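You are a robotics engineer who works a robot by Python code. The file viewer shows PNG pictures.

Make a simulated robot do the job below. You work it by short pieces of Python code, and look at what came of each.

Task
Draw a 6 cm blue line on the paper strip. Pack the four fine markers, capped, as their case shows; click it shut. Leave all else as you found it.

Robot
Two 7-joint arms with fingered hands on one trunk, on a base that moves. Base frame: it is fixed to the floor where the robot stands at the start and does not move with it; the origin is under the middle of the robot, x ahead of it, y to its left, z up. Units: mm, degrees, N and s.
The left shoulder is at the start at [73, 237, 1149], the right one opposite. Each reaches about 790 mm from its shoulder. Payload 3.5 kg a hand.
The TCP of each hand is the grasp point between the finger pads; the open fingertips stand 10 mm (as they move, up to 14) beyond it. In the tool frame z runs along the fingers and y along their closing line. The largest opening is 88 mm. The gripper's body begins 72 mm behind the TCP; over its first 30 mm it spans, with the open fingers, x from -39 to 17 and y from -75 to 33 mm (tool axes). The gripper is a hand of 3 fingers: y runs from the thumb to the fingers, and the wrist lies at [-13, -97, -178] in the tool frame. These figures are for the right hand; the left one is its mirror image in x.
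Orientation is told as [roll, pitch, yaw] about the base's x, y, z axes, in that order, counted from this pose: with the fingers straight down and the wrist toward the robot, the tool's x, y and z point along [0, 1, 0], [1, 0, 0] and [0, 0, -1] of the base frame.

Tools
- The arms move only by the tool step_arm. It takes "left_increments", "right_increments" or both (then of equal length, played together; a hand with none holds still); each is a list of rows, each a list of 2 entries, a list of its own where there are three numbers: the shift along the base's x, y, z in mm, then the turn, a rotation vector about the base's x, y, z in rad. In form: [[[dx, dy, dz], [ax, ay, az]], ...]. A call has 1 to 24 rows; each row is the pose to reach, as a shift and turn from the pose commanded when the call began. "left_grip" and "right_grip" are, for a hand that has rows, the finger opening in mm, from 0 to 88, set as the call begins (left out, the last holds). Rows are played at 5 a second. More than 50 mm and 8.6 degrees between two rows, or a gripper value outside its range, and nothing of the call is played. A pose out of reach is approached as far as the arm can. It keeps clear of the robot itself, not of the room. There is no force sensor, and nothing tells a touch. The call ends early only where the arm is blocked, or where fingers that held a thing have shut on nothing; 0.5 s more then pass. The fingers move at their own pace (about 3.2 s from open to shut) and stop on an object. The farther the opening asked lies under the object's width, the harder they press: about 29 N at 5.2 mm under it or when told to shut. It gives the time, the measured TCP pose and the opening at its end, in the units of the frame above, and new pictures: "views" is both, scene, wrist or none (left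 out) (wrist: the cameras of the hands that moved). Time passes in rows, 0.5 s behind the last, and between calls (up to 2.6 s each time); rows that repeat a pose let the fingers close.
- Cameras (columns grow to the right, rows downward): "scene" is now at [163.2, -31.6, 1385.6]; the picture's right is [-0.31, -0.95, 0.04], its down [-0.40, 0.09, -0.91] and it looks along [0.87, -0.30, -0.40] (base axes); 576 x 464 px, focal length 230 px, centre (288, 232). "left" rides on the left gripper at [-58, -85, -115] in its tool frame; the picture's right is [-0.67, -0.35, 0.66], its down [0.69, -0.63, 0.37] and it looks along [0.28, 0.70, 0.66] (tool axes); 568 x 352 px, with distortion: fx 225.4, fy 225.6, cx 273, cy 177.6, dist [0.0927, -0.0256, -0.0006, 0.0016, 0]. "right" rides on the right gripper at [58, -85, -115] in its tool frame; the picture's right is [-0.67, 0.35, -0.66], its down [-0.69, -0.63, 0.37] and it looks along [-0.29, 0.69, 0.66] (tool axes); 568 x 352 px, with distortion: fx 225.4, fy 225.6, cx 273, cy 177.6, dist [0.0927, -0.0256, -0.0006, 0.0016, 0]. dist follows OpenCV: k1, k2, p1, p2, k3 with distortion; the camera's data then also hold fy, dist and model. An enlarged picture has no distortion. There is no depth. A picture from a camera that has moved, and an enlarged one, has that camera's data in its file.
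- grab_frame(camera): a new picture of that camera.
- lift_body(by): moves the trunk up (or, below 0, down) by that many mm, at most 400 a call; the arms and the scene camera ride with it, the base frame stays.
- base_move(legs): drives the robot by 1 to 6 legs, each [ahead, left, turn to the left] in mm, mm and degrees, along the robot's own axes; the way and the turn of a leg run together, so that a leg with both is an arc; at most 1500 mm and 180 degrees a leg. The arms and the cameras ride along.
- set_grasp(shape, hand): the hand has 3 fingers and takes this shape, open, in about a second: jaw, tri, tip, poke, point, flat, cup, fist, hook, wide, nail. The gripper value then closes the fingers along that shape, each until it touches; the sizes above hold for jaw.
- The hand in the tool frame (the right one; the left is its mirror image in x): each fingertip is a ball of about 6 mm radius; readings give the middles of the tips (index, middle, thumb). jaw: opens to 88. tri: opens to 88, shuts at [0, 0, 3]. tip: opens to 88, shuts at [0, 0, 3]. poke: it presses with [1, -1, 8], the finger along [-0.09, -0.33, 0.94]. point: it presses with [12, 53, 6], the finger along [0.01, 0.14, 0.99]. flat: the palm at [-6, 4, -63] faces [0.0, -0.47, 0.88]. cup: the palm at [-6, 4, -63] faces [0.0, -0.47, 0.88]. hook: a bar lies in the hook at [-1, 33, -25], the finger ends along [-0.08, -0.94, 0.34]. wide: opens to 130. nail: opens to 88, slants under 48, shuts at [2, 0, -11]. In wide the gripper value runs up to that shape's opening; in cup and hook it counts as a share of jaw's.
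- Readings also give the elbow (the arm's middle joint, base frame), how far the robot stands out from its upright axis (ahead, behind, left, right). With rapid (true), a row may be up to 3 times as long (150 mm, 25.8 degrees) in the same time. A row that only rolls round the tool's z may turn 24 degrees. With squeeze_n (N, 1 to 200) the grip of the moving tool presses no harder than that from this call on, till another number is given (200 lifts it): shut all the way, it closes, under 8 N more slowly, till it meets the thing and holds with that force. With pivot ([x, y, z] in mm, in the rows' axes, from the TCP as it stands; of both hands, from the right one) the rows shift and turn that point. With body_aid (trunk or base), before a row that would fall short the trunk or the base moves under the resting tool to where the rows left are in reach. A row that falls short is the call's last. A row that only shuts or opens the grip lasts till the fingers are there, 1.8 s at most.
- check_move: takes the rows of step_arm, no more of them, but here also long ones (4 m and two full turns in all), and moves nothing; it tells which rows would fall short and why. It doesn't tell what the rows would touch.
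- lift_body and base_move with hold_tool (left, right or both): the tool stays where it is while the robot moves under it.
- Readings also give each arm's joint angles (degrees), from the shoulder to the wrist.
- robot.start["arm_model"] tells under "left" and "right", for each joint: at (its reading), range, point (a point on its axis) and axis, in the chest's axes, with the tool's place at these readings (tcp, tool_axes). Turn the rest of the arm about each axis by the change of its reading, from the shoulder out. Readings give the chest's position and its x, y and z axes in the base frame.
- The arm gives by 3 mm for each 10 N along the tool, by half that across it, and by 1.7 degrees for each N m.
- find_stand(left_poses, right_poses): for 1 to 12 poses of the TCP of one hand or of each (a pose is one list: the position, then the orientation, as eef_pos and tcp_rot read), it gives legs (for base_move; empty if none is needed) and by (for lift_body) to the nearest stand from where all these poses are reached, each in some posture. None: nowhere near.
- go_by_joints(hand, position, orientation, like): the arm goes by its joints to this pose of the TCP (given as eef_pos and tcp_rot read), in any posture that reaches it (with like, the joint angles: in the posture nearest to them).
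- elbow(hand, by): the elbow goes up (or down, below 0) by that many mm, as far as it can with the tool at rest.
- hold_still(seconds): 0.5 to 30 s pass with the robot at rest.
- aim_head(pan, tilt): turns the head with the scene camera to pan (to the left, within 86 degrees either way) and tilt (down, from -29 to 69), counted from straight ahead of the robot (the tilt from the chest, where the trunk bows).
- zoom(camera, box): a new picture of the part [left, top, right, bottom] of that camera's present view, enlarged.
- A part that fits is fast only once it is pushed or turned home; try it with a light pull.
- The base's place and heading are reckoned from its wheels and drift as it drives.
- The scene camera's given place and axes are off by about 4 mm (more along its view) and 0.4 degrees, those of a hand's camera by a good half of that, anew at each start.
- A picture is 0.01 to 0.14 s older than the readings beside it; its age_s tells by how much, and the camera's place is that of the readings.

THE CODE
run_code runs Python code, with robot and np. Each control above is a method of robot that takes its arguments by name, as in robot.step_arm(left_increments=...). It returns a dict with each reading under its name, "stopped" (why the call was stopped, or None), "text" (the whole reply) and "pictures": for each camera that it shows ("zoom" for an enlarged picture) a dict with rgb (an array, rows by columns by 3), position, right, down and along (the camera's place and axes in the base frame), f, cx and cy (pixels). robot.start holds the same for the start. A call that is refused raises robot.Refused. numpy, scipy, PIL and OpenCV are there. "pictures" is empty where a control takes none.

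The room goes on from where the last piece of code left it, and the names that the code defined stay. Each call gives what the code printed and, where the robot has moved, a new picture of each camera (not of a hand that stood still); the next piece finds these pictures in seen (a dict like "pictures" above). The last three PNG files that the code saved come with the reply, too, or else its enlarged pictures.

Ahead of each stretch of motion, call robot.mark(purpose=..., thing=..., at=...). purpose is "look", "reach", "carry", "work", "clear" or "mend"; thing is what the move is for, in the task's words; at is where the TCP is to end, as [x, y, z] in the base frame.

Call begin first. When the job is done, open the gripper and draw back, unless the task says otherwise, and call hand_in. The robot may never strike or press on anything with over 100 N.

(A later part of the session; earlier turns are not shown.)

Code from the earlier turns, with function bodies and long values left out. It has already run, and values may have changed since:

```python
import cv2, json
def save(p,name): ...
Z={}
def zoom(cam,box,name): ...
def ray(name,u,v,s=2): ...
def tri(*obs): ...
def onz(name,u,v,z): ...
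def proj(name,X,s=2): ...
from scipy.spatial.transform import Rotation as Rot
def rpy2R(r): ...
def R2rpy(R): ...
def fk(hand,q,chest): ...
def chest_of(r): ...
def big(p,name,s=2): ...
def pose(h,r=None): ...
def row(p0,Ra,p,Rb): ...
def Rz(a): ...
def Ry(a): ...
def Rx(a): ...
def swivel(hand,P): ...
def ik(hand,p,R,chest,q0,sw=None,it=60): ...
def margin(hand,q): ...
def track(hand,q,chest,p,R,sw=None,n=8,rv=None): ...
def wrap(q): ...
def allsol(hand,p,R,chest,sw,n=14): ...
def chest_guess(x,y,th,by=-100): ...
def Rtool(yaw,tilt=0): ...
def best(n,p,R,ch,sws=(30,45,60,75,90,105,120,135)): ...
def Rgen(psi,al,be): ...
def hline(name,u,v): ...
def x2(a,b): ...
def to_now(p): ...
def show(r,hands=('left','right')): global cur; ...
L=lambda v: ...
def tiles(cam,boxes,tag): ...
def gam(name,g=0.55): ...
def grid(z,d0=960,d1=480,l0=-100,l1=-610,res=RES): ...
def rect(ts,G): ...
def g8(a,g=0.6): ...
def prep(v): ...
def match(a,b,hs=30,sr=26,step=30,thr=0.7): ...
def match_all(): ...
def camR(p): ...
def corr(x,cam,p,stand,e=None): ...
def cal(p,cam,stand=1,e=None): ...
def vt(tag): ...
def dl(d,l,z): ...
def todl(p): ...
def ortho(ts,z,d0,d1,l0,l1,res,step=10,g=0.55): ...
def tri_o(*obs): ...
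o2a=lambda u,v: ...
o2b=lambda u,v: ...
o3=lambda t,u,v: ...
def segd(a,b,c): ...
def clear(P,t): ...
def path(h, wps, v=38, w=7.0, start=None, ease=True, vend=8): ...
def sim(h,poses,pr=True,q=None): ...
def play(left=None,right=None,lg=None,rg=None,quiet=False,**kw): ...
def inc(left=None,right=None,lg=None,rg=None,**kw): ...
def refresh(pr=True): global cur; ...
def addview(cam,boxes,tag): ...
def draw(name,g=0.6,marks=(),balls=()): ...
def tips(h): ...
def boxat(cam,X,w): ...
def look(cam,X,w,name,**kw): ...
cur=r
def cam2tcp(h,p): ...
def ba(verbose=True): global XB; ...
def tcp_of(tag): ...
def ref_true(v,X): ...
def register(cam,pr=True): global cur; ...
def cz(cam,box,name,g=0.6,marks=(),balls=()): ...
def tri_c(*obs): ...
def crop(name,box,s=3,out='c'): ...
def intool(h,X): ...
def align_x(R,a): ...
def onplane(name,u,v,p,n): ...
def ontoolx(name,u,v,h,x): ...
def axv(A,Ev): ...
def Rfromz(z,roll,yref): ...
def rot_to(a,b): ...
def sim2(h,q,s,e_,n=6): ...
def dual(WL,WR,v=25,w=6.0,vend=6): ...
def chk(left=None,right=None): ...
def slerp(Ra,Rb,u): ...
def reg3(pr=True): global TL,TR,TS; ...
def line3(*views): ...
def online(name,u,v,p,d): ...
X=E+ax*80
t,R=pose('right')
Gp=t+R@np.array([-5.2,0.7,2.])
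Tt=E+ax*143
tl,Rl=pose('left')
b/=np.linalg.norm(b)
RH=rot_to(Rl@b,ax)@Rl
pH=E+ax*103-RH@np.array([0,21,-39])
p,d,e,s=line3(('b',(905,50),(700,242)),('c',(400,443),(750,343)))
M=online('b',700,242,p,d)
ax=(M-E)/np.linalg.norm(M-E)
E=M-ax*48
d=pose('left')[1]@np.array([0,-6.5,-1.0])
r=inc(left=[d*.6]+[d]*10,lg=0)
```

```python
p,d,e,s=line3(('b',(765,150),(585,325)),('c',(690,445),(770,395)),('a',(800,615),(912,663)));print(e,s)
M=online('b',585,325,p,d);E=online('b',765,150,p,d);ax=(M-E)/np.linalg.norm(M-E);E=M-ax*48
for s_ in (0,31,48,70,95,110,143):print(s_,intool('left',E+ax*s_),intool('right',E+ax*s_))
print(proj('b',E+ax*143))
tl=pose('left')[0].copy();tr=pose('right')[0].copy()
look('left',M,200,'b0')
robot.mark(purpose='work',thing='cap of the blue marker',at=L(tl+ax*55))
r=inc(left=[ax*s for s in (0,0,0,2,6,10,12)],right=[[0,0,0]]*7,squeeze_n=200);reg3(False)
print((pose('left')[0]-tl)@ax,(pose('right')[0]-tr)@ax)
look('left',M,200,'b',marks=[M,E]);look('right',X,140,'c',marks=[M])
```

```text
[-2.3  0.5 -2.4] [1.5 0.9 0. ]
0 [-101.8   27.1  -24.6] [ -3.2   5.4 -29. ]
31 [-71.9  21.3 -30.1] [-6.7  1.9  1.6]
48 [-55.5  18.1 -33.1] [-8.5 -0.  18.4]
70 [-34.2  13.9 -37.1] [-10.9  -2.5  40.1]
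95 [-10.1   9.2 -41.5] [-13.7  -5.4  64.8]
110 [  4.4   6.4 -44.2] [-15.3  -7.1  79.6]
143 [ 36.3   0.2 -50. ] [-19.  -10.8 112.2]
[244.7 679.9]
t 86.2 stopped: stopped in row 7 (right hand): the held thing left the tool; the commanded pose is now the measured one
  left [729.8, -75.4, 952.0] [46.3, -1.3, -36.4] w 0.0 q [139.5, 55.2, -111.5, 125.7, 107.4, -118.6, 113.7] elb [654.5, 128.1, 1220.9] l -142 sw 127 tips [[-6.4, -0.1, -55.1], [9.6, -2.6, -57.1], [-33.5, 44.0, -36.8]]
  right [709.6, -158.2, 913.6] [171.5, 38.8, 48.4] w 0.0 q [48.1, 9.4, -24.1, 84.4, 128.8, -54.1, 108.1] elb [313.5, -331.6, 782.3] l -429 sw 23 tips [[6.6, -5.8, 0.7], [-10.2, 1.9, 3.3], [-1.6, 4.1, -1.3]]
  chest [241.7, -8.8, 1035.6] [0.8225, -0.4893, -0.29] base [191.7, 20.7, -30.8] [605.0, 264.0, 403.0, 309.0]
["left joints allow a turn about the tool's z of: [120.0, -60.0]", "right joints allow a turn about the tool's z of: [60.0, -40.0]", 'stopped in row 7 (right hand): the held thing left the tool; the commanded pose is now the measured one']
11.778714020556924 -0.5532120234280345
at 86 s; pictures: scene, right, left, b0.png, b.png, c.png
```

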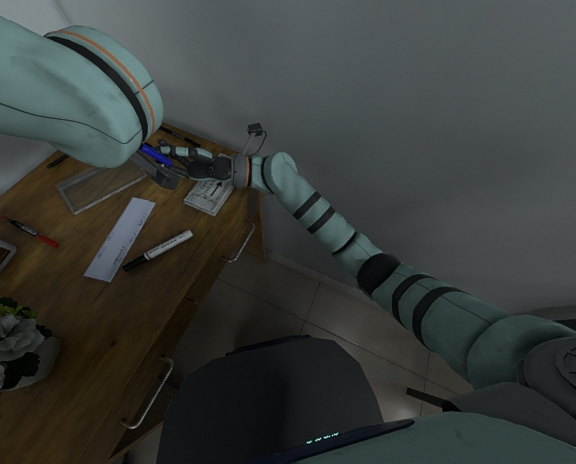

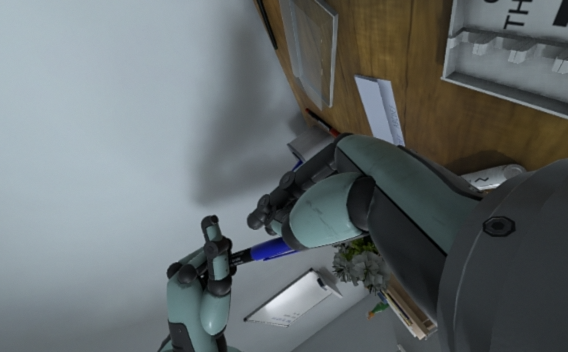

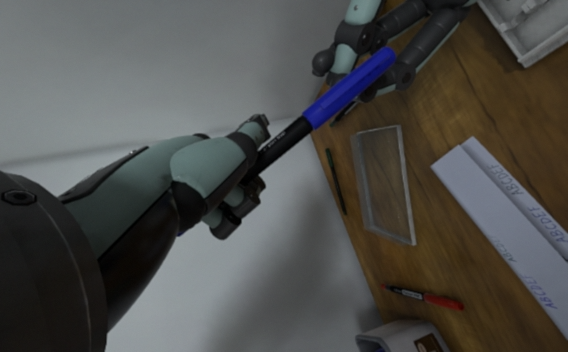

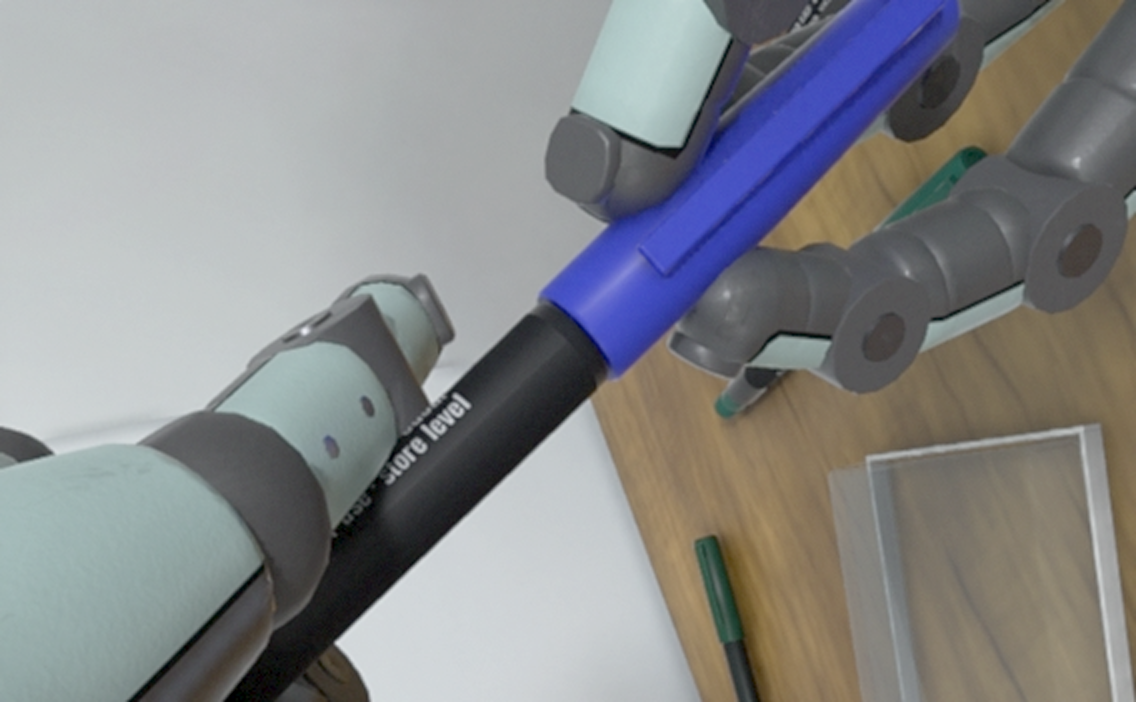

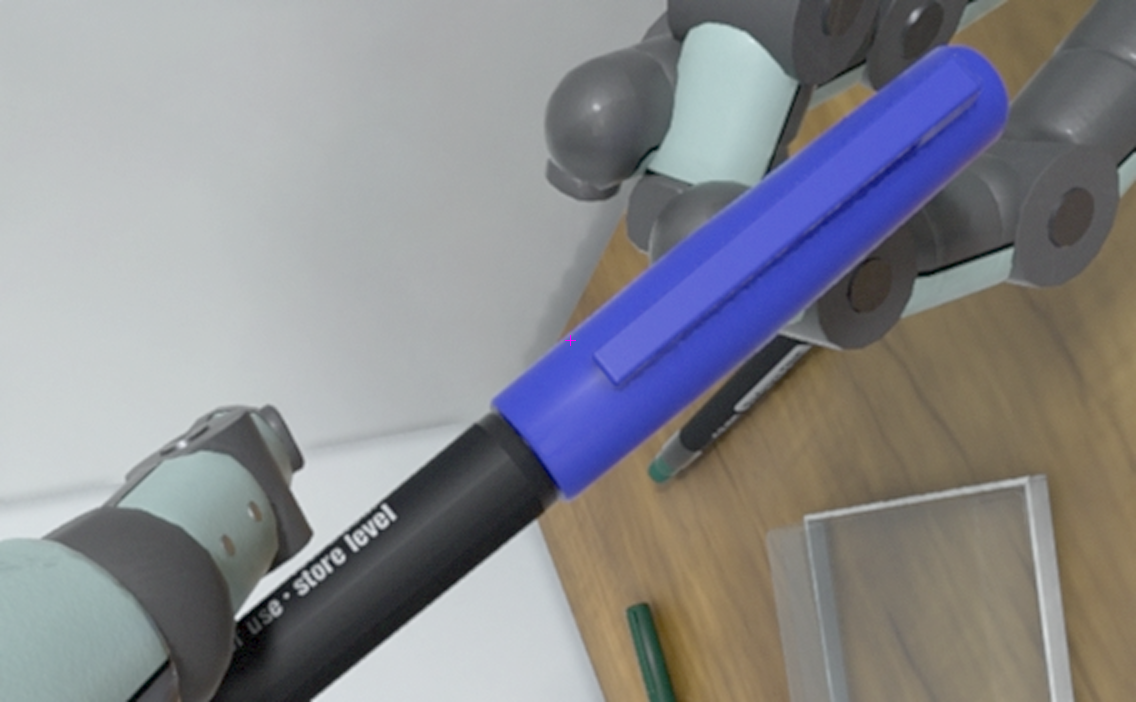

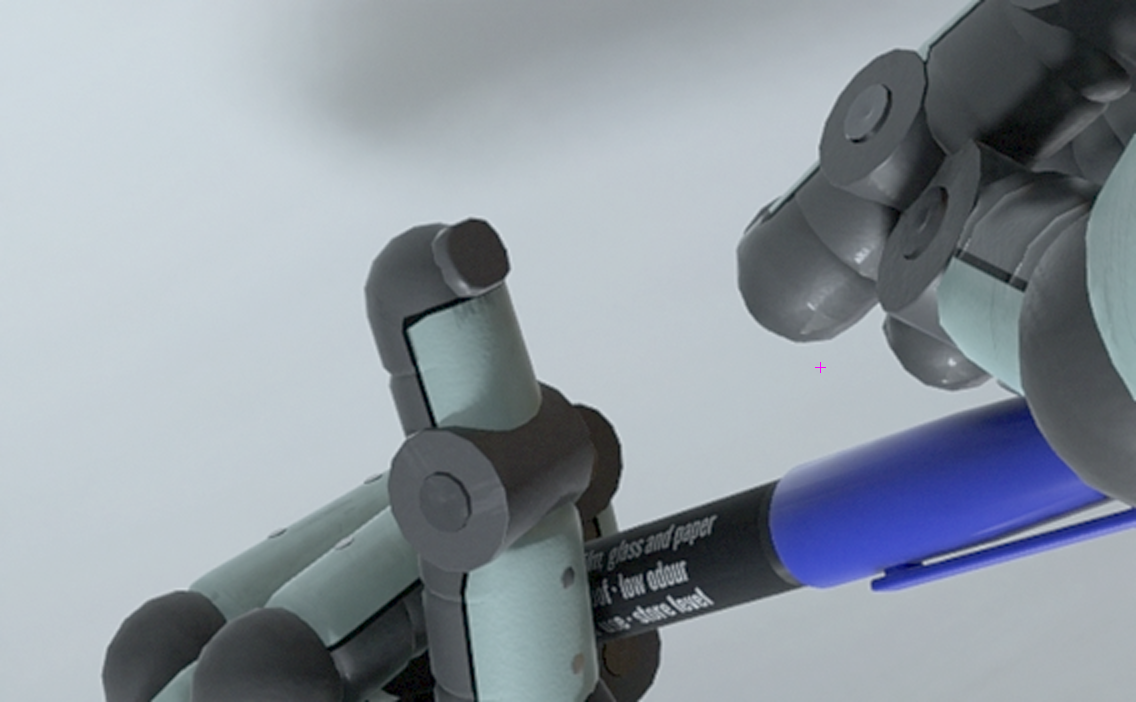

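```python
reg3()
print(cur['left_fingertips'],cur['right_fingertips'],cur['left_gripper_width'],cur['right_gripper_width'])
from PIL import Image
ims=[robot.grab_frame(camera=c)['pictures'][c]['rgb'] for c in ('left','right','scene')]
for n,im in zip(('l','r','s'),ims):
    Image.fromarray(np.asarray(im).astype('uint8')).resize((im.shape[1]*2,im.shape[0]*2),Image.LANCZOS).save(f'full_{n}.png')
```

```text
left reg n 1059 e [-0.58  0.72 -0.45  0.03 -0.   -0.08] res 0.04
  tcp [729.5 -73.2 952. ] dl [ 640.5 -356.9  952. ] [ 46.4  -1.3 -36.4]
right reg n 147 e [-0.89  0.13 -1.66  0.04  0.05 -0.06] res 0.04
  tcp [ 707.8 -157.6  912.5] dl [ 587.  -425.7  912.5] [171.5  39.   48.4]
scene reg n 1053 e [-0.52  0.26 -0.01 -0.   -0.02 -0.02] res 0.04
[[-6.4, -0.1, -55.1], [9.6, -2.6, -57.1], [-33.5, 44.0, -36.8]] [[6.6, -5.8, 0.7], [-10.2, 1.9, 3.3], [-1.6, 4.1, -1.3]] 0.0 0.0
at 86 s; pictures: full_l.png, full_r.png, full_s.png
```

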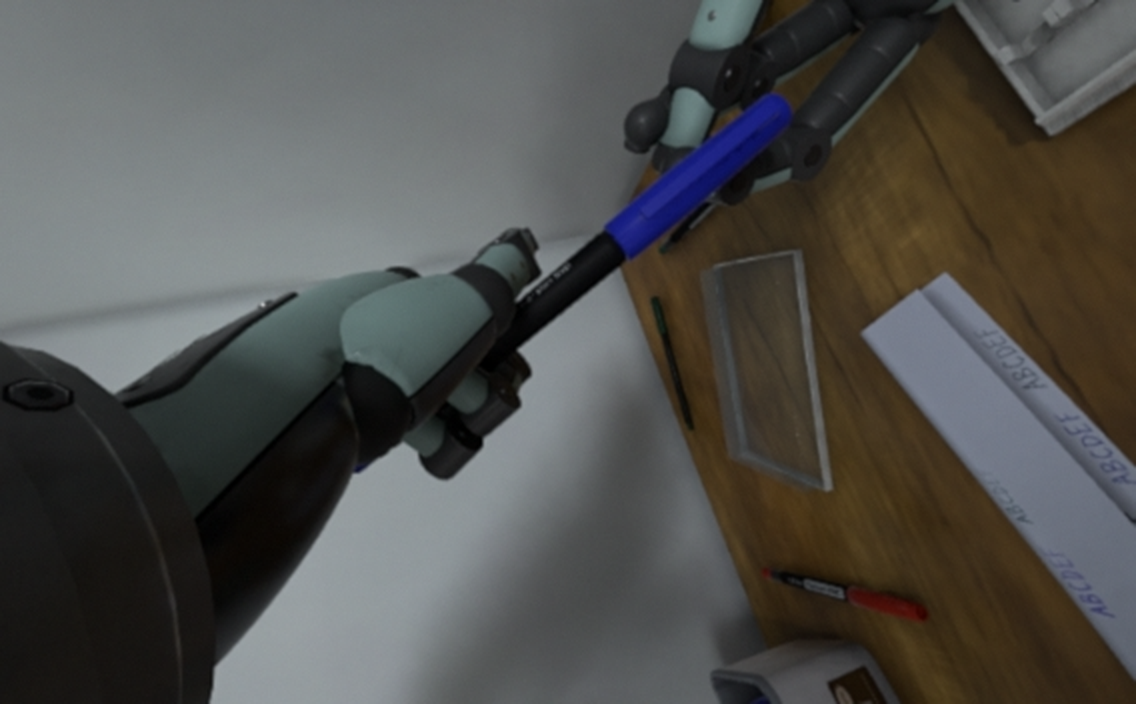

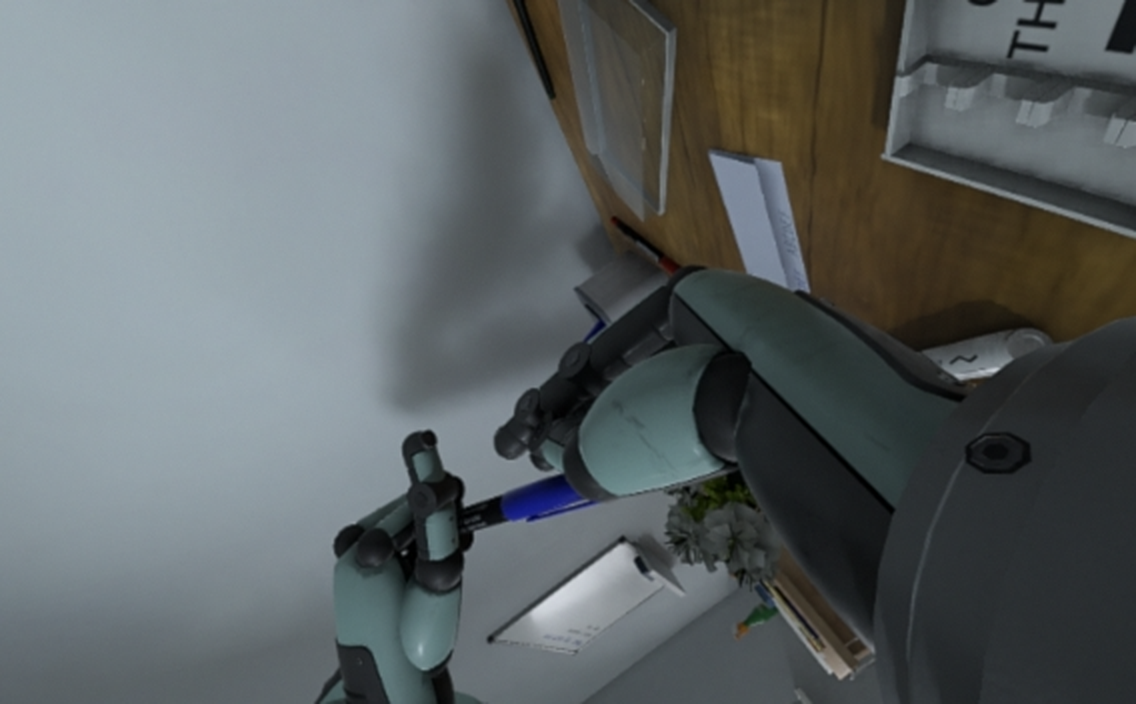

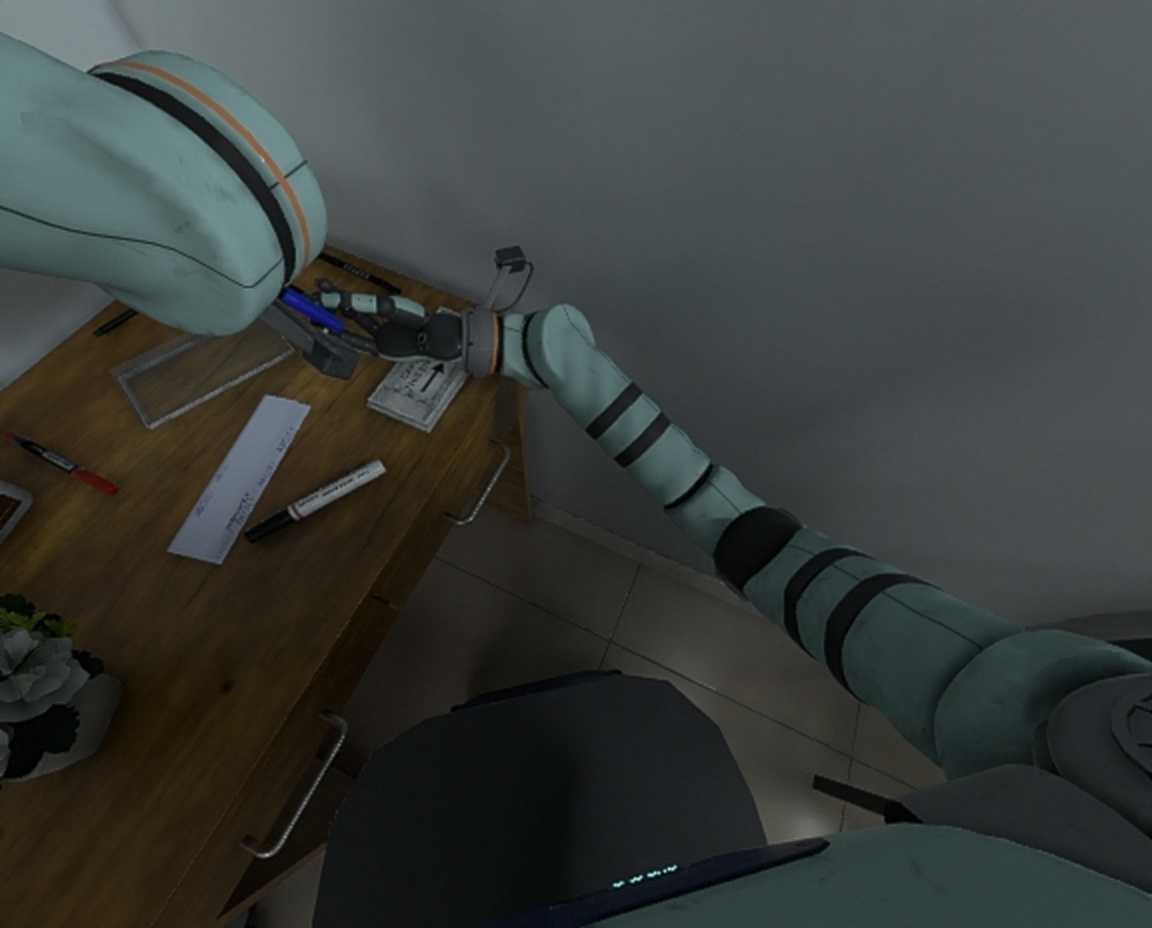

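```python
tl,Rl=pose('left')
Xg=tl+Rl@np.array([-70,7,-46])
look('left',Xg,200,'a_l');look('right',Xg,140,'a_r');look('scene',Xg,96,'a_s')
print([Z[k]['rgb'].shape for k in ('a_l','a_r','a_s')])
```

```text
[(351, 568, 3), (351, 568, 3), (464, 576, 3)]
at 86 s; pictures: a_l.png, a_r.png, a_s.png
```

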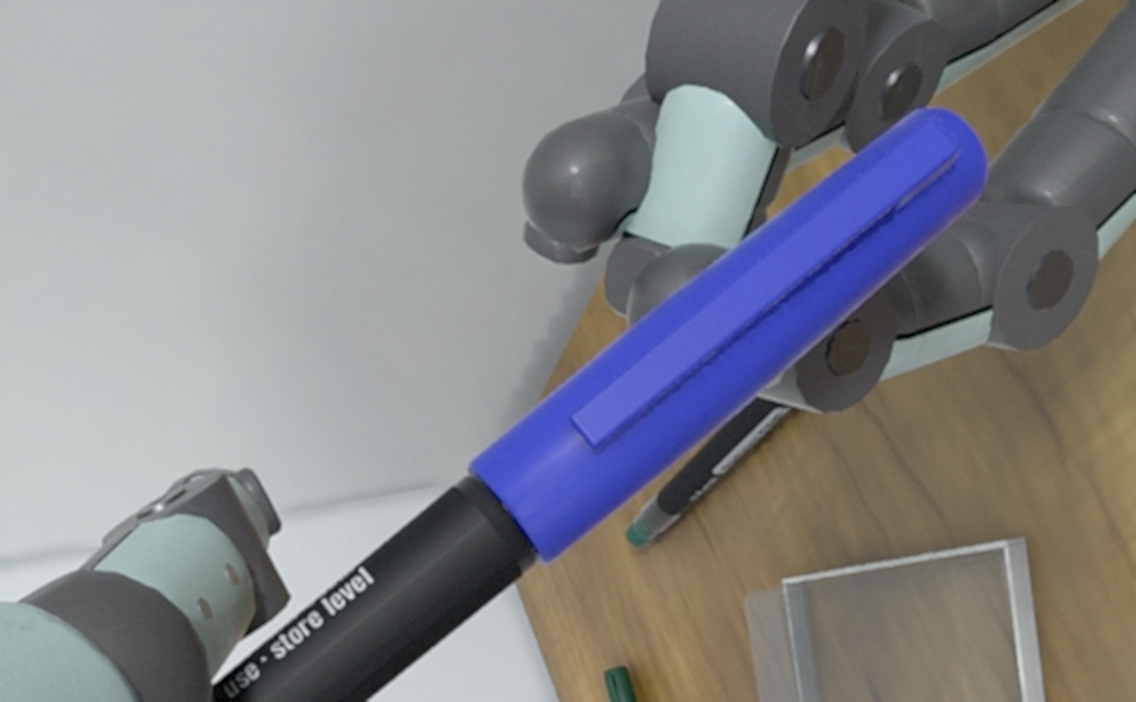

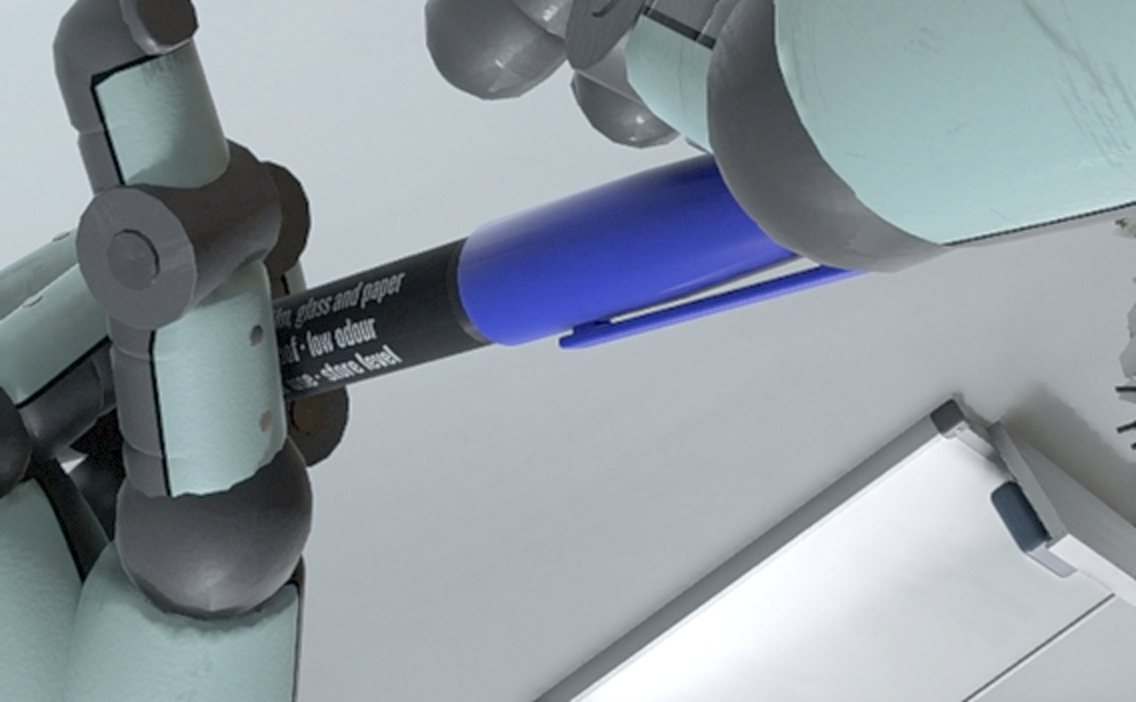

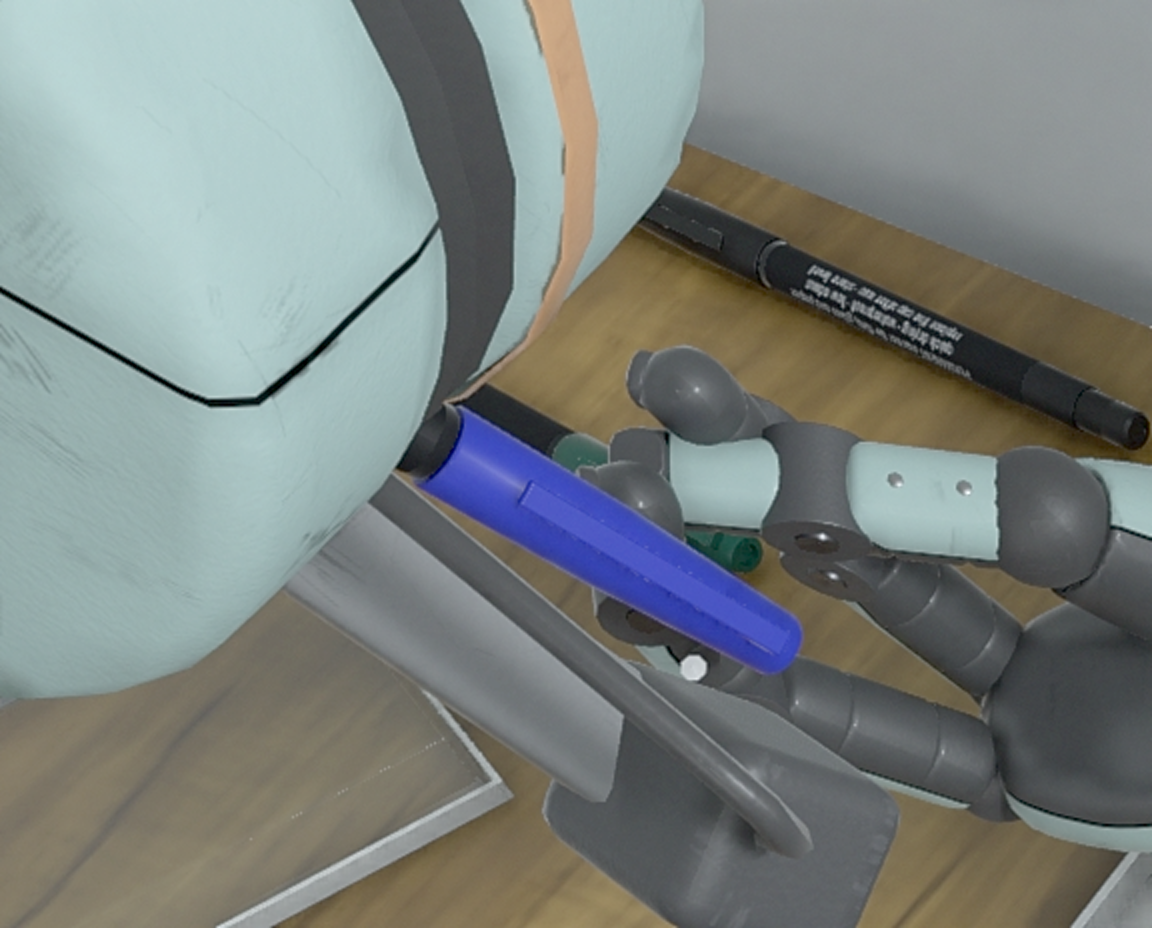

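```python
p,d,e,s=line3(('a_l',(330,665),(950,148)),('a_r',(290,350),(715,210)),('a_s',(445,450),(785,645)))
print(p,d,e,s)
E=online('a_l',968,133,p,d);E2=online('a_s',797,652,p,d)
M=online('a_l',510,516,p,d);M2=online('a_s',440,447,p,d);M3=online('a_r',490,287,p,d)
ax=(M-E)/np.linalg.norm(M-E)
for n,x in dict(E=E,E2=E2,M=M,M2=M2,M3=M3).items():print(n,x,intool('left',x),intool('right',x),(x-E)@ax)
print('ax',ax.round(3).tolist(),(Rl.T@ax).round(3).tolist())
T=online('a_l',385,618,p,d);print('text end',(T-E)@ax)
look('left',E+ax*135,120,'b_l',marks=[E+ax*143,E+ax*133])
look('right',E+ax*110,140,'b_r',marks=[E+ax*143,E+ax*133,E+ax*103])
```

```text
[ 710.4 -108.2  977.8] [0.3 0.5 0.8] [ 0.  0. -0.] [1.4 1.  0. ]
E [ 683.5 -154.3  895.7] [-104.7    9.8  -28. ] [-23.4  -0.  -18.4] 0.0
E2 [ 683.6 -154.1  895.9] [-104.5    9.8  -28. ] [-23.3  -0.1 -18.1] 0.2693802052309164
M [ 696.9 -131.3  936.6] [-56.9   7.9 -37.1] [-21.4  -5.5  30.1] 48.795491181801886
M2 [ 697.  -131.1  936.9] [-56.5   7.9 -37.2] [-21.4  -5.6  30.4] 49.14371170136705
M3 [ 697.5 -130.2  938.5] [-54.6   7.8 -37.5] [-21.3  -5.8  32.3] 51.062467415171234
ax [0.274, 0.47, 0.839] [0.981, -0.04, -0.188]
text end 62.934520305342666
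at 86 s; pictures: b_l.png, b_r.png
```

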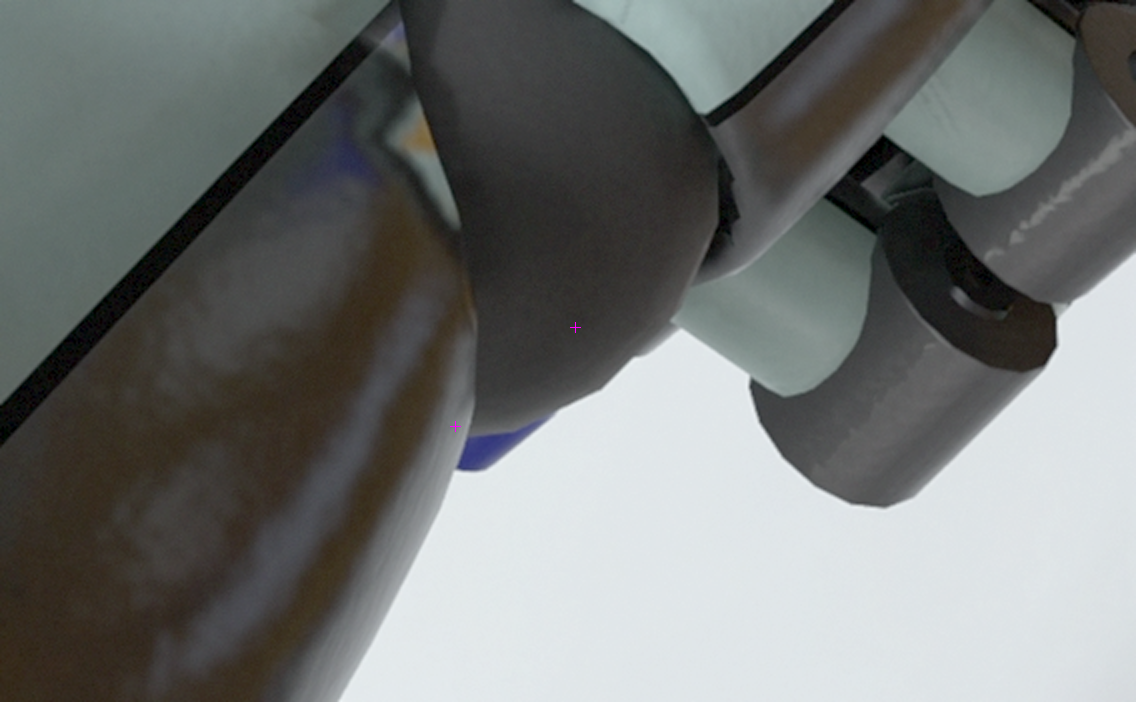

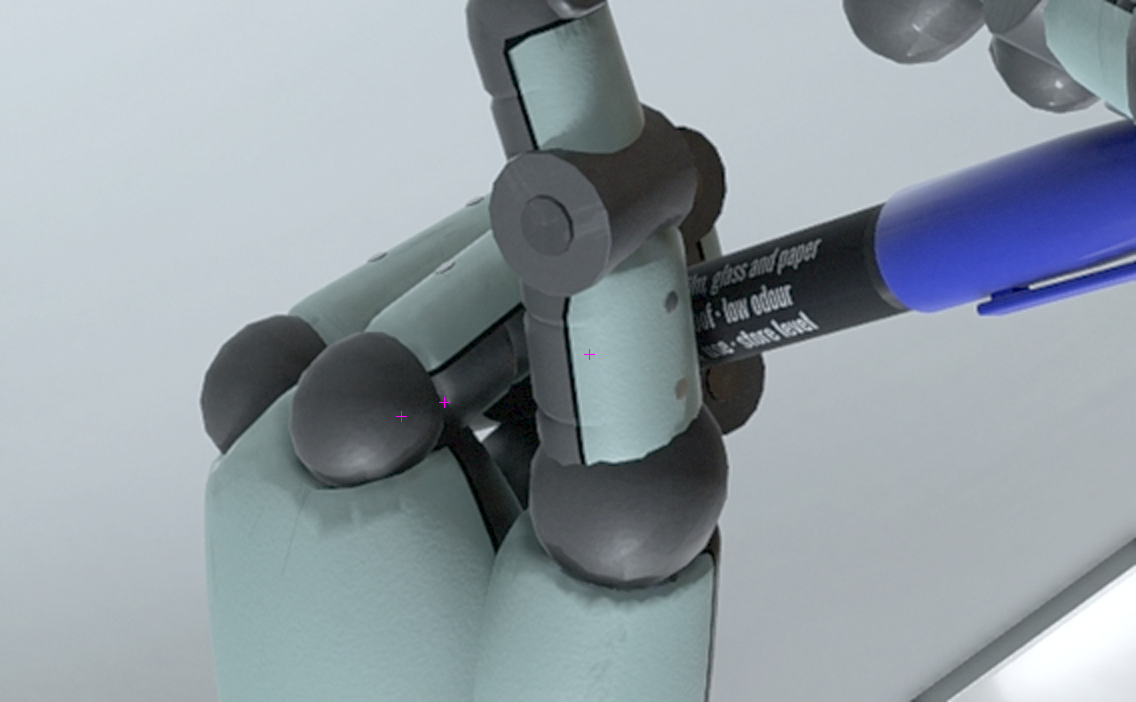

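```python
for h in ('left','right'):
    o=fk(h,cur[h+'_joint angles'],chest_of(cur));t,R,P=o[:3]
    print(h,[ (R.T@(p-t)).round().tolist() for p in P])
    print([np.round(p).tolist() for p in P])
    m=robot.start['arm_model'][h];print(m)
print(Z['a_s']['position'])
for n,uv,x in (('MCP idx',('b_r',366,408),-8),('MCP mid',('b_r',270,390),12),('cyl',('b_r',725,380),-14),('cyl2',('b_l',1005,275),3),('cyl3',('b_l',1125,40),-14)):
    c,dd=ray(*uv);c=intool('left',c);dd=Rl.T@dd;print(n,c+dd*(x-c[0])/dd[0])
```

```text
left [[15.0, -410.0, -99.0], [76.0, -393.0, -76.0], [143.0, -332.0, -80.0], [279.0, -170.0, -98.0], [198.0, -128.0, -128.0], [13.0, -97.0, -178.0], [13.0, -64.0, -134.0]]
[[361.0, 124.0, 1025.0], [409.0, 161.0, 1054.0], [483.0, 161.0, 1106.0], [660.0, 131.0, 1221.0], [648.0, 44.0, 1184.0], [578.0, -108.0, 1086.0], [624.0, -103.0, 1056.0]]
{'at': [66.55, -12.62, 7.3, 99.64, 47.52, -157.41, 74.14], 'range': [[-66.0, 170.0], [-23.0, 147.0], [-147.0, 147.0], [2.0, 144.0], [-164.0, 164.0], [-164.0, 164.0], [-172.0, 172.0]], 'point': [[36.6, 174.9, 0.6], [54.9, 238.8, 12.0], [126.9, 205.0, -30.8], [308.0, 121.8, -105.3], [361.2, 102.1, -28.0], [421.5, 84.6, 156.0], [460.8, 84.6, 117.4]], 'axis': [[0.0006, -0.9558, -0.2939], [0.3953, -0.2697, 0.878], [-0.7973, 0.3739, 0.4738], [-0.4022, -0.9145, 0.0448], [-0.3102, 0.09, -0.9464], [-0.9405, -0.2378, -0.2429], [-0.7131, 0.001, 0.701]], 'slides': [False, False, False, False, False, False, False], 'tcp': [543.6, 71.7, -5.6], 'tool_axes': [[-0.0007, 1.0, -0.0021], [0.9891, 0.001, 0.1476], [0.1476, -0.002, -0.989]]}
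right [[-396.0, -350.0, -84.0], [-374.0, -399.0, -125.0], [-336.0, -348.0, -189.0], [-229.0, -220.0, -321.0], [-153.0, -170.0, -291.0], [-13.0, -97.0, -178.0], [-13.0, -64.0, -134.0]]
[[185.0, -174.0, 1026.0], [165.0, -238.0, 1028.0], [202.0, -267.0, 951.0], [314.0, -330.0, 781.0], [410.0, -329.0, 782.0], [594.0, -305.0, 839.0], [624.0, -261.0, 852.0]]
{'at': [18.59, 98.16, -17.54, 129.3, 77.98, -63.1, 72.44], 'range': [[-66.0, 170.0], [-23.0, 147.0], [-147.0, 147.0], [2.0, 144.0], [-164.0, 164.0], [-164.0, 164.0], [-172.0, 172.0]], 'point': [[36.5, -171.1, 1.1], [42.9, -238.2, 2.3], [47.3, -327.3, 16.0], [86.6, -534.0, 48.2], [173.8, -494.2, 43.7], [317.9, -364.9, 26.5], [357.1, -365.0, -12.1]], 'axis': [[-0.0011, -0.9548, 0.2971], [-0.947, -0.0945, -0.3071], [0.0494, -0.9872, 0.1516], [-0.0175, 0.1509, 0.9884], [0.7415, 0.6651, -0.0884], [0.9358, -0.2595, 0.2386], [0.7128, -0.0017, -0.7014]], 'slides': [False, False, False, False, False, False, False], 'tcp': [439.9, -352.7, -135.2], 'tool_axes': [[-0.0009, 1.0, -0.0034], [0.9891, 0.0014, 0.1472], [0.1472, -0.0032, -0.9891]]}
[ 369.1 -103.2 1203.1]
MCP idx [ -8.   24.2 -66.8]
MCP mid [ 12.   26.8 -66.8]
cyl [-14.   -4.7 -42.9]
cyl2 [  3.   -6.8 -41.4]
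cyl3 [-14.   -6.7 -47.2]
at 86 s; pictures: none, as the robot has not moved
```

```python
def ssd(p1,q1,p2,q2):
    d1=q1-p1;d2=q2-p2;r=p1-p2;a=d1@d1+1e-9;e=d2@d2+1e-9;f=d2@r;c=d1@r;b=d1@d2;den=a*e-b*b
    s=np.clip((b*f-c*e)/den,0,1) if den>1e-9 else 0;t=(b*s+f)/e
    if t<0:t=0;s=np.clip(-c/a,0,1)
    elif t>1:t=1;s=np.clip((b-c)/a,0,1)
    return np.linalg.norm(p1+d1*s-p2-d2*t)
HB=dict(palm=((-6,15,-72),(-11,-25,-88),22),thenar=((10,-25,-78),(22,0,-62),14),flange=((-13,-44,-106),(-13,-64,-134),38),wrist=((-13,-70,-142),(-13,-97,-178),48),cam=((58,-85,-115),(62,-95,-125),20),brk=((58,-90,-120),(10,-60,-115),10))
HK=dict(thumb=((27,4,-60),(41,41,-35),10),f1=((-2,25,-66),(-2,10,-34),15))
def caps(h,p,R,P=None,hook=True):
    m=np.array([-1 if h=='left' else 1,1,1]);D=dict(HB,**(HK if hook else {}))
    o={k:(p+R@(m*a),p+R@(m*b),r) for k,(a,b,r) in D.items()}
    if P is not None:o['fore']=(P[4],P[5],48);o['elb']=(P[3],P[4],62);o['up']=(P[1],P[3],60)
    return o
def hh(A,B): return min((ssd(a[0],a[1],b[0],b[1])-a[2]-b[2],i,j) for i,a in A.items() for j,b in B.items())
def vis(c,X,*As): return min((ssd(a[0],a[1],c,X)-a[2],i) for A in As for i,a in A.items())
SC=Z['a_s']['position'];ch=chest_of(cur)
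qL=np.array(cur['left_joint angles']);qR=np.array(cur['right_joint angles'])
print(hh(caps('left',*pose('left'),fk('left',qL,ch)[2]),caps('right',*pose('right'),fk('right',qR,ch)[2],False)))
Et=intool('left',E);axt=Rl.T@ax;Ct=Et+axt*24
def Rright(a,phi,sg=-1):
    # tool x = sg*a ; phi = direction of wrist about the axis, 0 = toward robot (horizontal-ish), + = ccw about a
    x=sg*a;u=np.array([-1.,0,0]);u=u-a*(u@a);u/=np.linalg.norm(u);w=cv2.Rodrigues(a*np.radians(phi))[0]@u
    wt=np.array([0,-0.619,-0.785]);A=np.c_[x,w,np.cross(x,w)];B=np.c_[[1,0,0],wt,np.cross([1,0,0],wt)];return A@B.T
C0=E+ax*24
for sg in (-1,1):
  for phi in range(-180,180,20):
    R=Rright(ax,phi,sg);p=C0-R@np.array([-2,7,-47])
    q,tr,o=sim2('right',qR,pose('right'),(p,R),10)
    A=caps('left',tl,Rl,fk('left',qL,ch)[2]);B=caps('right',p,R,fk('right',q,ch)[2])
    d_=hh(A,B)
    print(sg,phi,round(np.degrees(Rot.from_matrix(R@pose('right')[1].T).magnitude())),q.round(),round(tr),o.round(),round(d_[0]),d_[1:],round(vis(SC,M,B)[0]))
```

```text
(np.float64(81.65035506452303), 'thumb', 'thenar')
-1 -180 173 [ 104.    4.  -90.   29.  273. -185.  289.] 365 [-99. 235.  38.  -6. -15.  39.] 0 ('thumb', 'palm') 11
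-1 -160 173 [  74.  -21.  -11.   27.  265. -172.   15.] 344 [ -99.  156.  -33.   74.  -14. -101.] 2 ('thumb', 'palm') 11
-1 -140 159 [  82.  -35.   37.   18.  267. -177.   60.] 326 [-99. 125. -51.  74. -20. -95.] 4 ('thumb', 'palm') 11
-1 -120 146 [  91.  -40.   59.   15.  270. -184.   79.] 340 [-99.  88. -74.  74. -14. -81.] 6 ('thumb', 'palm') 11
-1 -100 133 [  97.  -38.   65.    5.  258. -168.   65.] 303 [-99.  65. -60.  72.   2. -62.] 11 ('thumb', 'palm') 11
-1 -80 121 [  80.  -49.   44.   31.  232. -121.   28.] 248 [-68.  53. -71.  70.  43. -41.] 17 ('thumb', 'palm') 11
-1 -60 111 [ 47. -65.  26.  64. 199. -72.   9.] 213 [-46.  50. -85.  68.  33. -20.] 21 ('thumb', 'f1') 11
-1 -40 102 [-39. -72. -53.  79. 177. -36.   5.] 224 [-49.  83. -82.  66.  14.  -1.] 21 ('thumb', 'f1') 11
-1 -20 96 [-71. -69. -85.  94.   5.  -0. 159.] 273 [-46. 131. -81.  64.   0.  12.] -3 ('cam', 'wrist') 11
-1 0 93 [ -5. -65. -31. 105. -15. -41. 207.] 242 [-42. 167. -67.  62.  11.  19.] -34 ('cam', 'wrist') 5
-1 20 93 [ 38. -39. -11. 109.  14. -84. 244.] 238 [-72. 202. -31.  60.  12.  24.] -27 ('cam', 'wrist') 3
-1 40 96 [ 58.  -1. -23. 105.  59. -93. 278.] 240 [-106.  252.   16.   59.   17.   28.] 7 ('cam', 'wrist') 7
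-1 60 102 [ 80.  27. -48.  94.  96. -63. 270.] 215 [-98. 259.  29.  14.  20.  33.] 22 ('thumb', 'palm') 6
-1 80 111 [ 95.  30. -66.  78. 143. -62. 239.] 189 [-67. 263.  31.  -9.  29.  38.] 20 ('thumb', 'palm') 7
-1 100 121 [ 99.  20. -68.  54. 172. -93. 234.] 198 [-62. 266.  33.  -3.  40.  43.] 17 ('thumb', 'palm') 8
-1 120 133 [ 106.    5.  -89.   22.  217. -132.  239.] 250 [-99. 259. -80.   3.  38.  48.] 11 ('thumb', 'palm') 10
-1 140 146 [ 104.    0. -101.   15.  236. -147.  245.] 298 [-99. 249. -71.   6.   8.  53.] 4 ('thumb', 'palm') 11
-1 160 159 [ 104.   -1.  -90.   16.  273. -186.  289.] 344 [-99. 239. -56.   2. -18.  58.] 0 ('thumb', 'palm') 11
1 -180 113 [  93.   -2.  -68.   17.  269. -175.  131.] 317 [ -99.  271. -132.   -4.  -17.  -22.] 0 ('thumb', 'thenar') 1
1 -160 124 [  78.  -15.  -24.   21.  267. -173.  182.] 314 [ -99.  238. -136.   -0.  -16.  -34.] 6 ('thumb', 'thenar') 1
1 -140 137 [  74.  -38.   27.   32.  275. -181.  246.] 442 [ -99.  135. -132.   13.  -13. -113.] 5 ('thenar', 'thumb') -3
1 -120 151 [  90.  -39.   61.   16.  270. -183.  262.] 441 [ -99.  103. -134.   20.  -22.  -82.] 2 ('thenar', 'thumb') -5
1 -100 165 [  92.  -40.   58.   12.  245. -150.  230.] 471 [ -99.   81. -140.   29.  -22. -123.] 1 ('thumb', 'thumb') -5
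1 -80 180 [  69.  -41.    6.   32.  260. -121.  202.] 372 [ -99.   67. -174.   39.   13. -101.] -1 ('thumb', 'thumb') -6
1 -60 166 [  65.  -15.  -55.   66.  -35. -125.  182.] 251 [-10.  61.  25.  65.  36.  41.] -2 ('thumb', 'thumb') -6
1 -40 152 [  63.   -5.  -59.   86.  -22. -114.  167.] 218 [ 5. 90. 31. 62. 35. 51.] -5 ('thumb', 'thumb') -7
1 -20 138 [  63.    3.  -58.  101.   -7. -103.  155.] 187 [ 16. 140.  29.  58.  39.  47.] -9 ('thumb', 'thumb') -9
1 0 125 [ 64.  11. -54. 110.  12. -91. 144.] 154 [ 27. 195.  28.  54.  42.  43.] -16 ('thumb', 'thumb') -8
1 20 113 [ 67.  19. -49. 112.  36. -79. 131.] 118 [ 32. 208.  27.  50.  48.  39.] -22 ('cam', 'brk') -6
1 40 103 [ 69.  23. -44. 107.  64. -69. 110.] 81 [ 34. 223.  26.  39.  56.  35.] -12 ('wrist', 'cam') -3
1 60 95 [ 71.  21. -37.  95.  96. -76.  89.] 59 [ 34. 238.  25.  30.  59.  31.] -3 ('thumb', 'thumb') 1
1 80 90 [ 75.  16. -32.  79. 122. -94.  78.] 64 [ 31. 251.  24.  12.  61.  27.] -2 ('thumb', 'thumb') 1
1 100 88 [  83.    9.  -31.   55.  147. -119.   76.] 90 [ 16. 261.  23.  -7.  51.  24.] -1 ('thumb', 'thumb') 1
1 120 89 [ 105.    2.  -91.   14.  227. -145.   66.] 233 [-99. 266. -80. -20.  12.  20.] -2 ('thumb', 'thenar') 1
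1 140 94 [ 104.    1.  -96.   16.  270. -182.  103.] 264 [ -99.  269. -115.  -20.  -12.   15.] -3 ('thumb', 'thenar') 1
1 160 102 [ 101.    5.  -86.   25.  275. -189.  117.] 314 [ -99.  273. -120.  -15.  -19.    4.] -3 ('thumb', 'thenar') 1
at 86 s; pictures: none, as the robot has not moved
```

```python
import time
t0=time.time()
res=[]
Ls=[]
for Cc in ([690,-143,915],[650,-110,915],[620,-120,930]):
  Cc=np.array(Cc,float)
  for psi in range(-96,61,20):
    for al in (-5,12,30,46,62):
      for be in range(-60,61,20):
        R=Rgen(psi,al,be);p=Cc-R@Ct
        ang=np.degrees(Rot.from_matrix(R@Rl.T).magnitude())
        if ang>85:continue
        q,tr,o=sim2('left',qL,(tl,Rl),(p,R),3)
        if o[0]>10 and o[1]>20 and o[4]>12 and o[5]>10:Ls.append((tr,psi,al,be,Cc,q,o,ang))
print(len(Ls),time.time()-t0)
for tr,psi,al,be,Cc,q,o,ang in Ls:
    if time.time()-t0>100:print('cut');break
    R=Rgen(psi,al,be);p=Cc-R@Ct;a=R@axt;A=caps('left',p,R,fk('left',q,ch)[2]);Mx=Cc+a*24
    vl=vis(SC,Mx,A)[0]
    for phi in range(-60,121,20):
        R2=Rright(a,phi,-1);p2=Cc-R2@np.array([-2,7,-47])
        d_=hh(A,caps('right',p2,R2))
        if d_[0]<10:continue
        q2,tr2,o2=sim2('right',qR,pose('right'),(p2,R2),4)
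        if o2[0]>6 and o2[3]>10 and o2[4]>12 and o2[5]>10:
            res.append((round(tr+tr2),psi,al,be,Cc.tolist(),phi,round(ang),round(np.degrees(Rot.from_matrix(R2@pose('right')[1].T).magnitude())),q.round().tolist(),q2.round().tolist(),round(o2[2]),round(d_[0]),round(vl),round(vis(SC,Mx,caps('right',p2,R2))[0])))
res.sort()
print(len(res))
for r_ in res[:25]:print(r_)
```

```text
230 3.2878260612487793
0
at 86 s; pictures: none, as the robot has not moved
```

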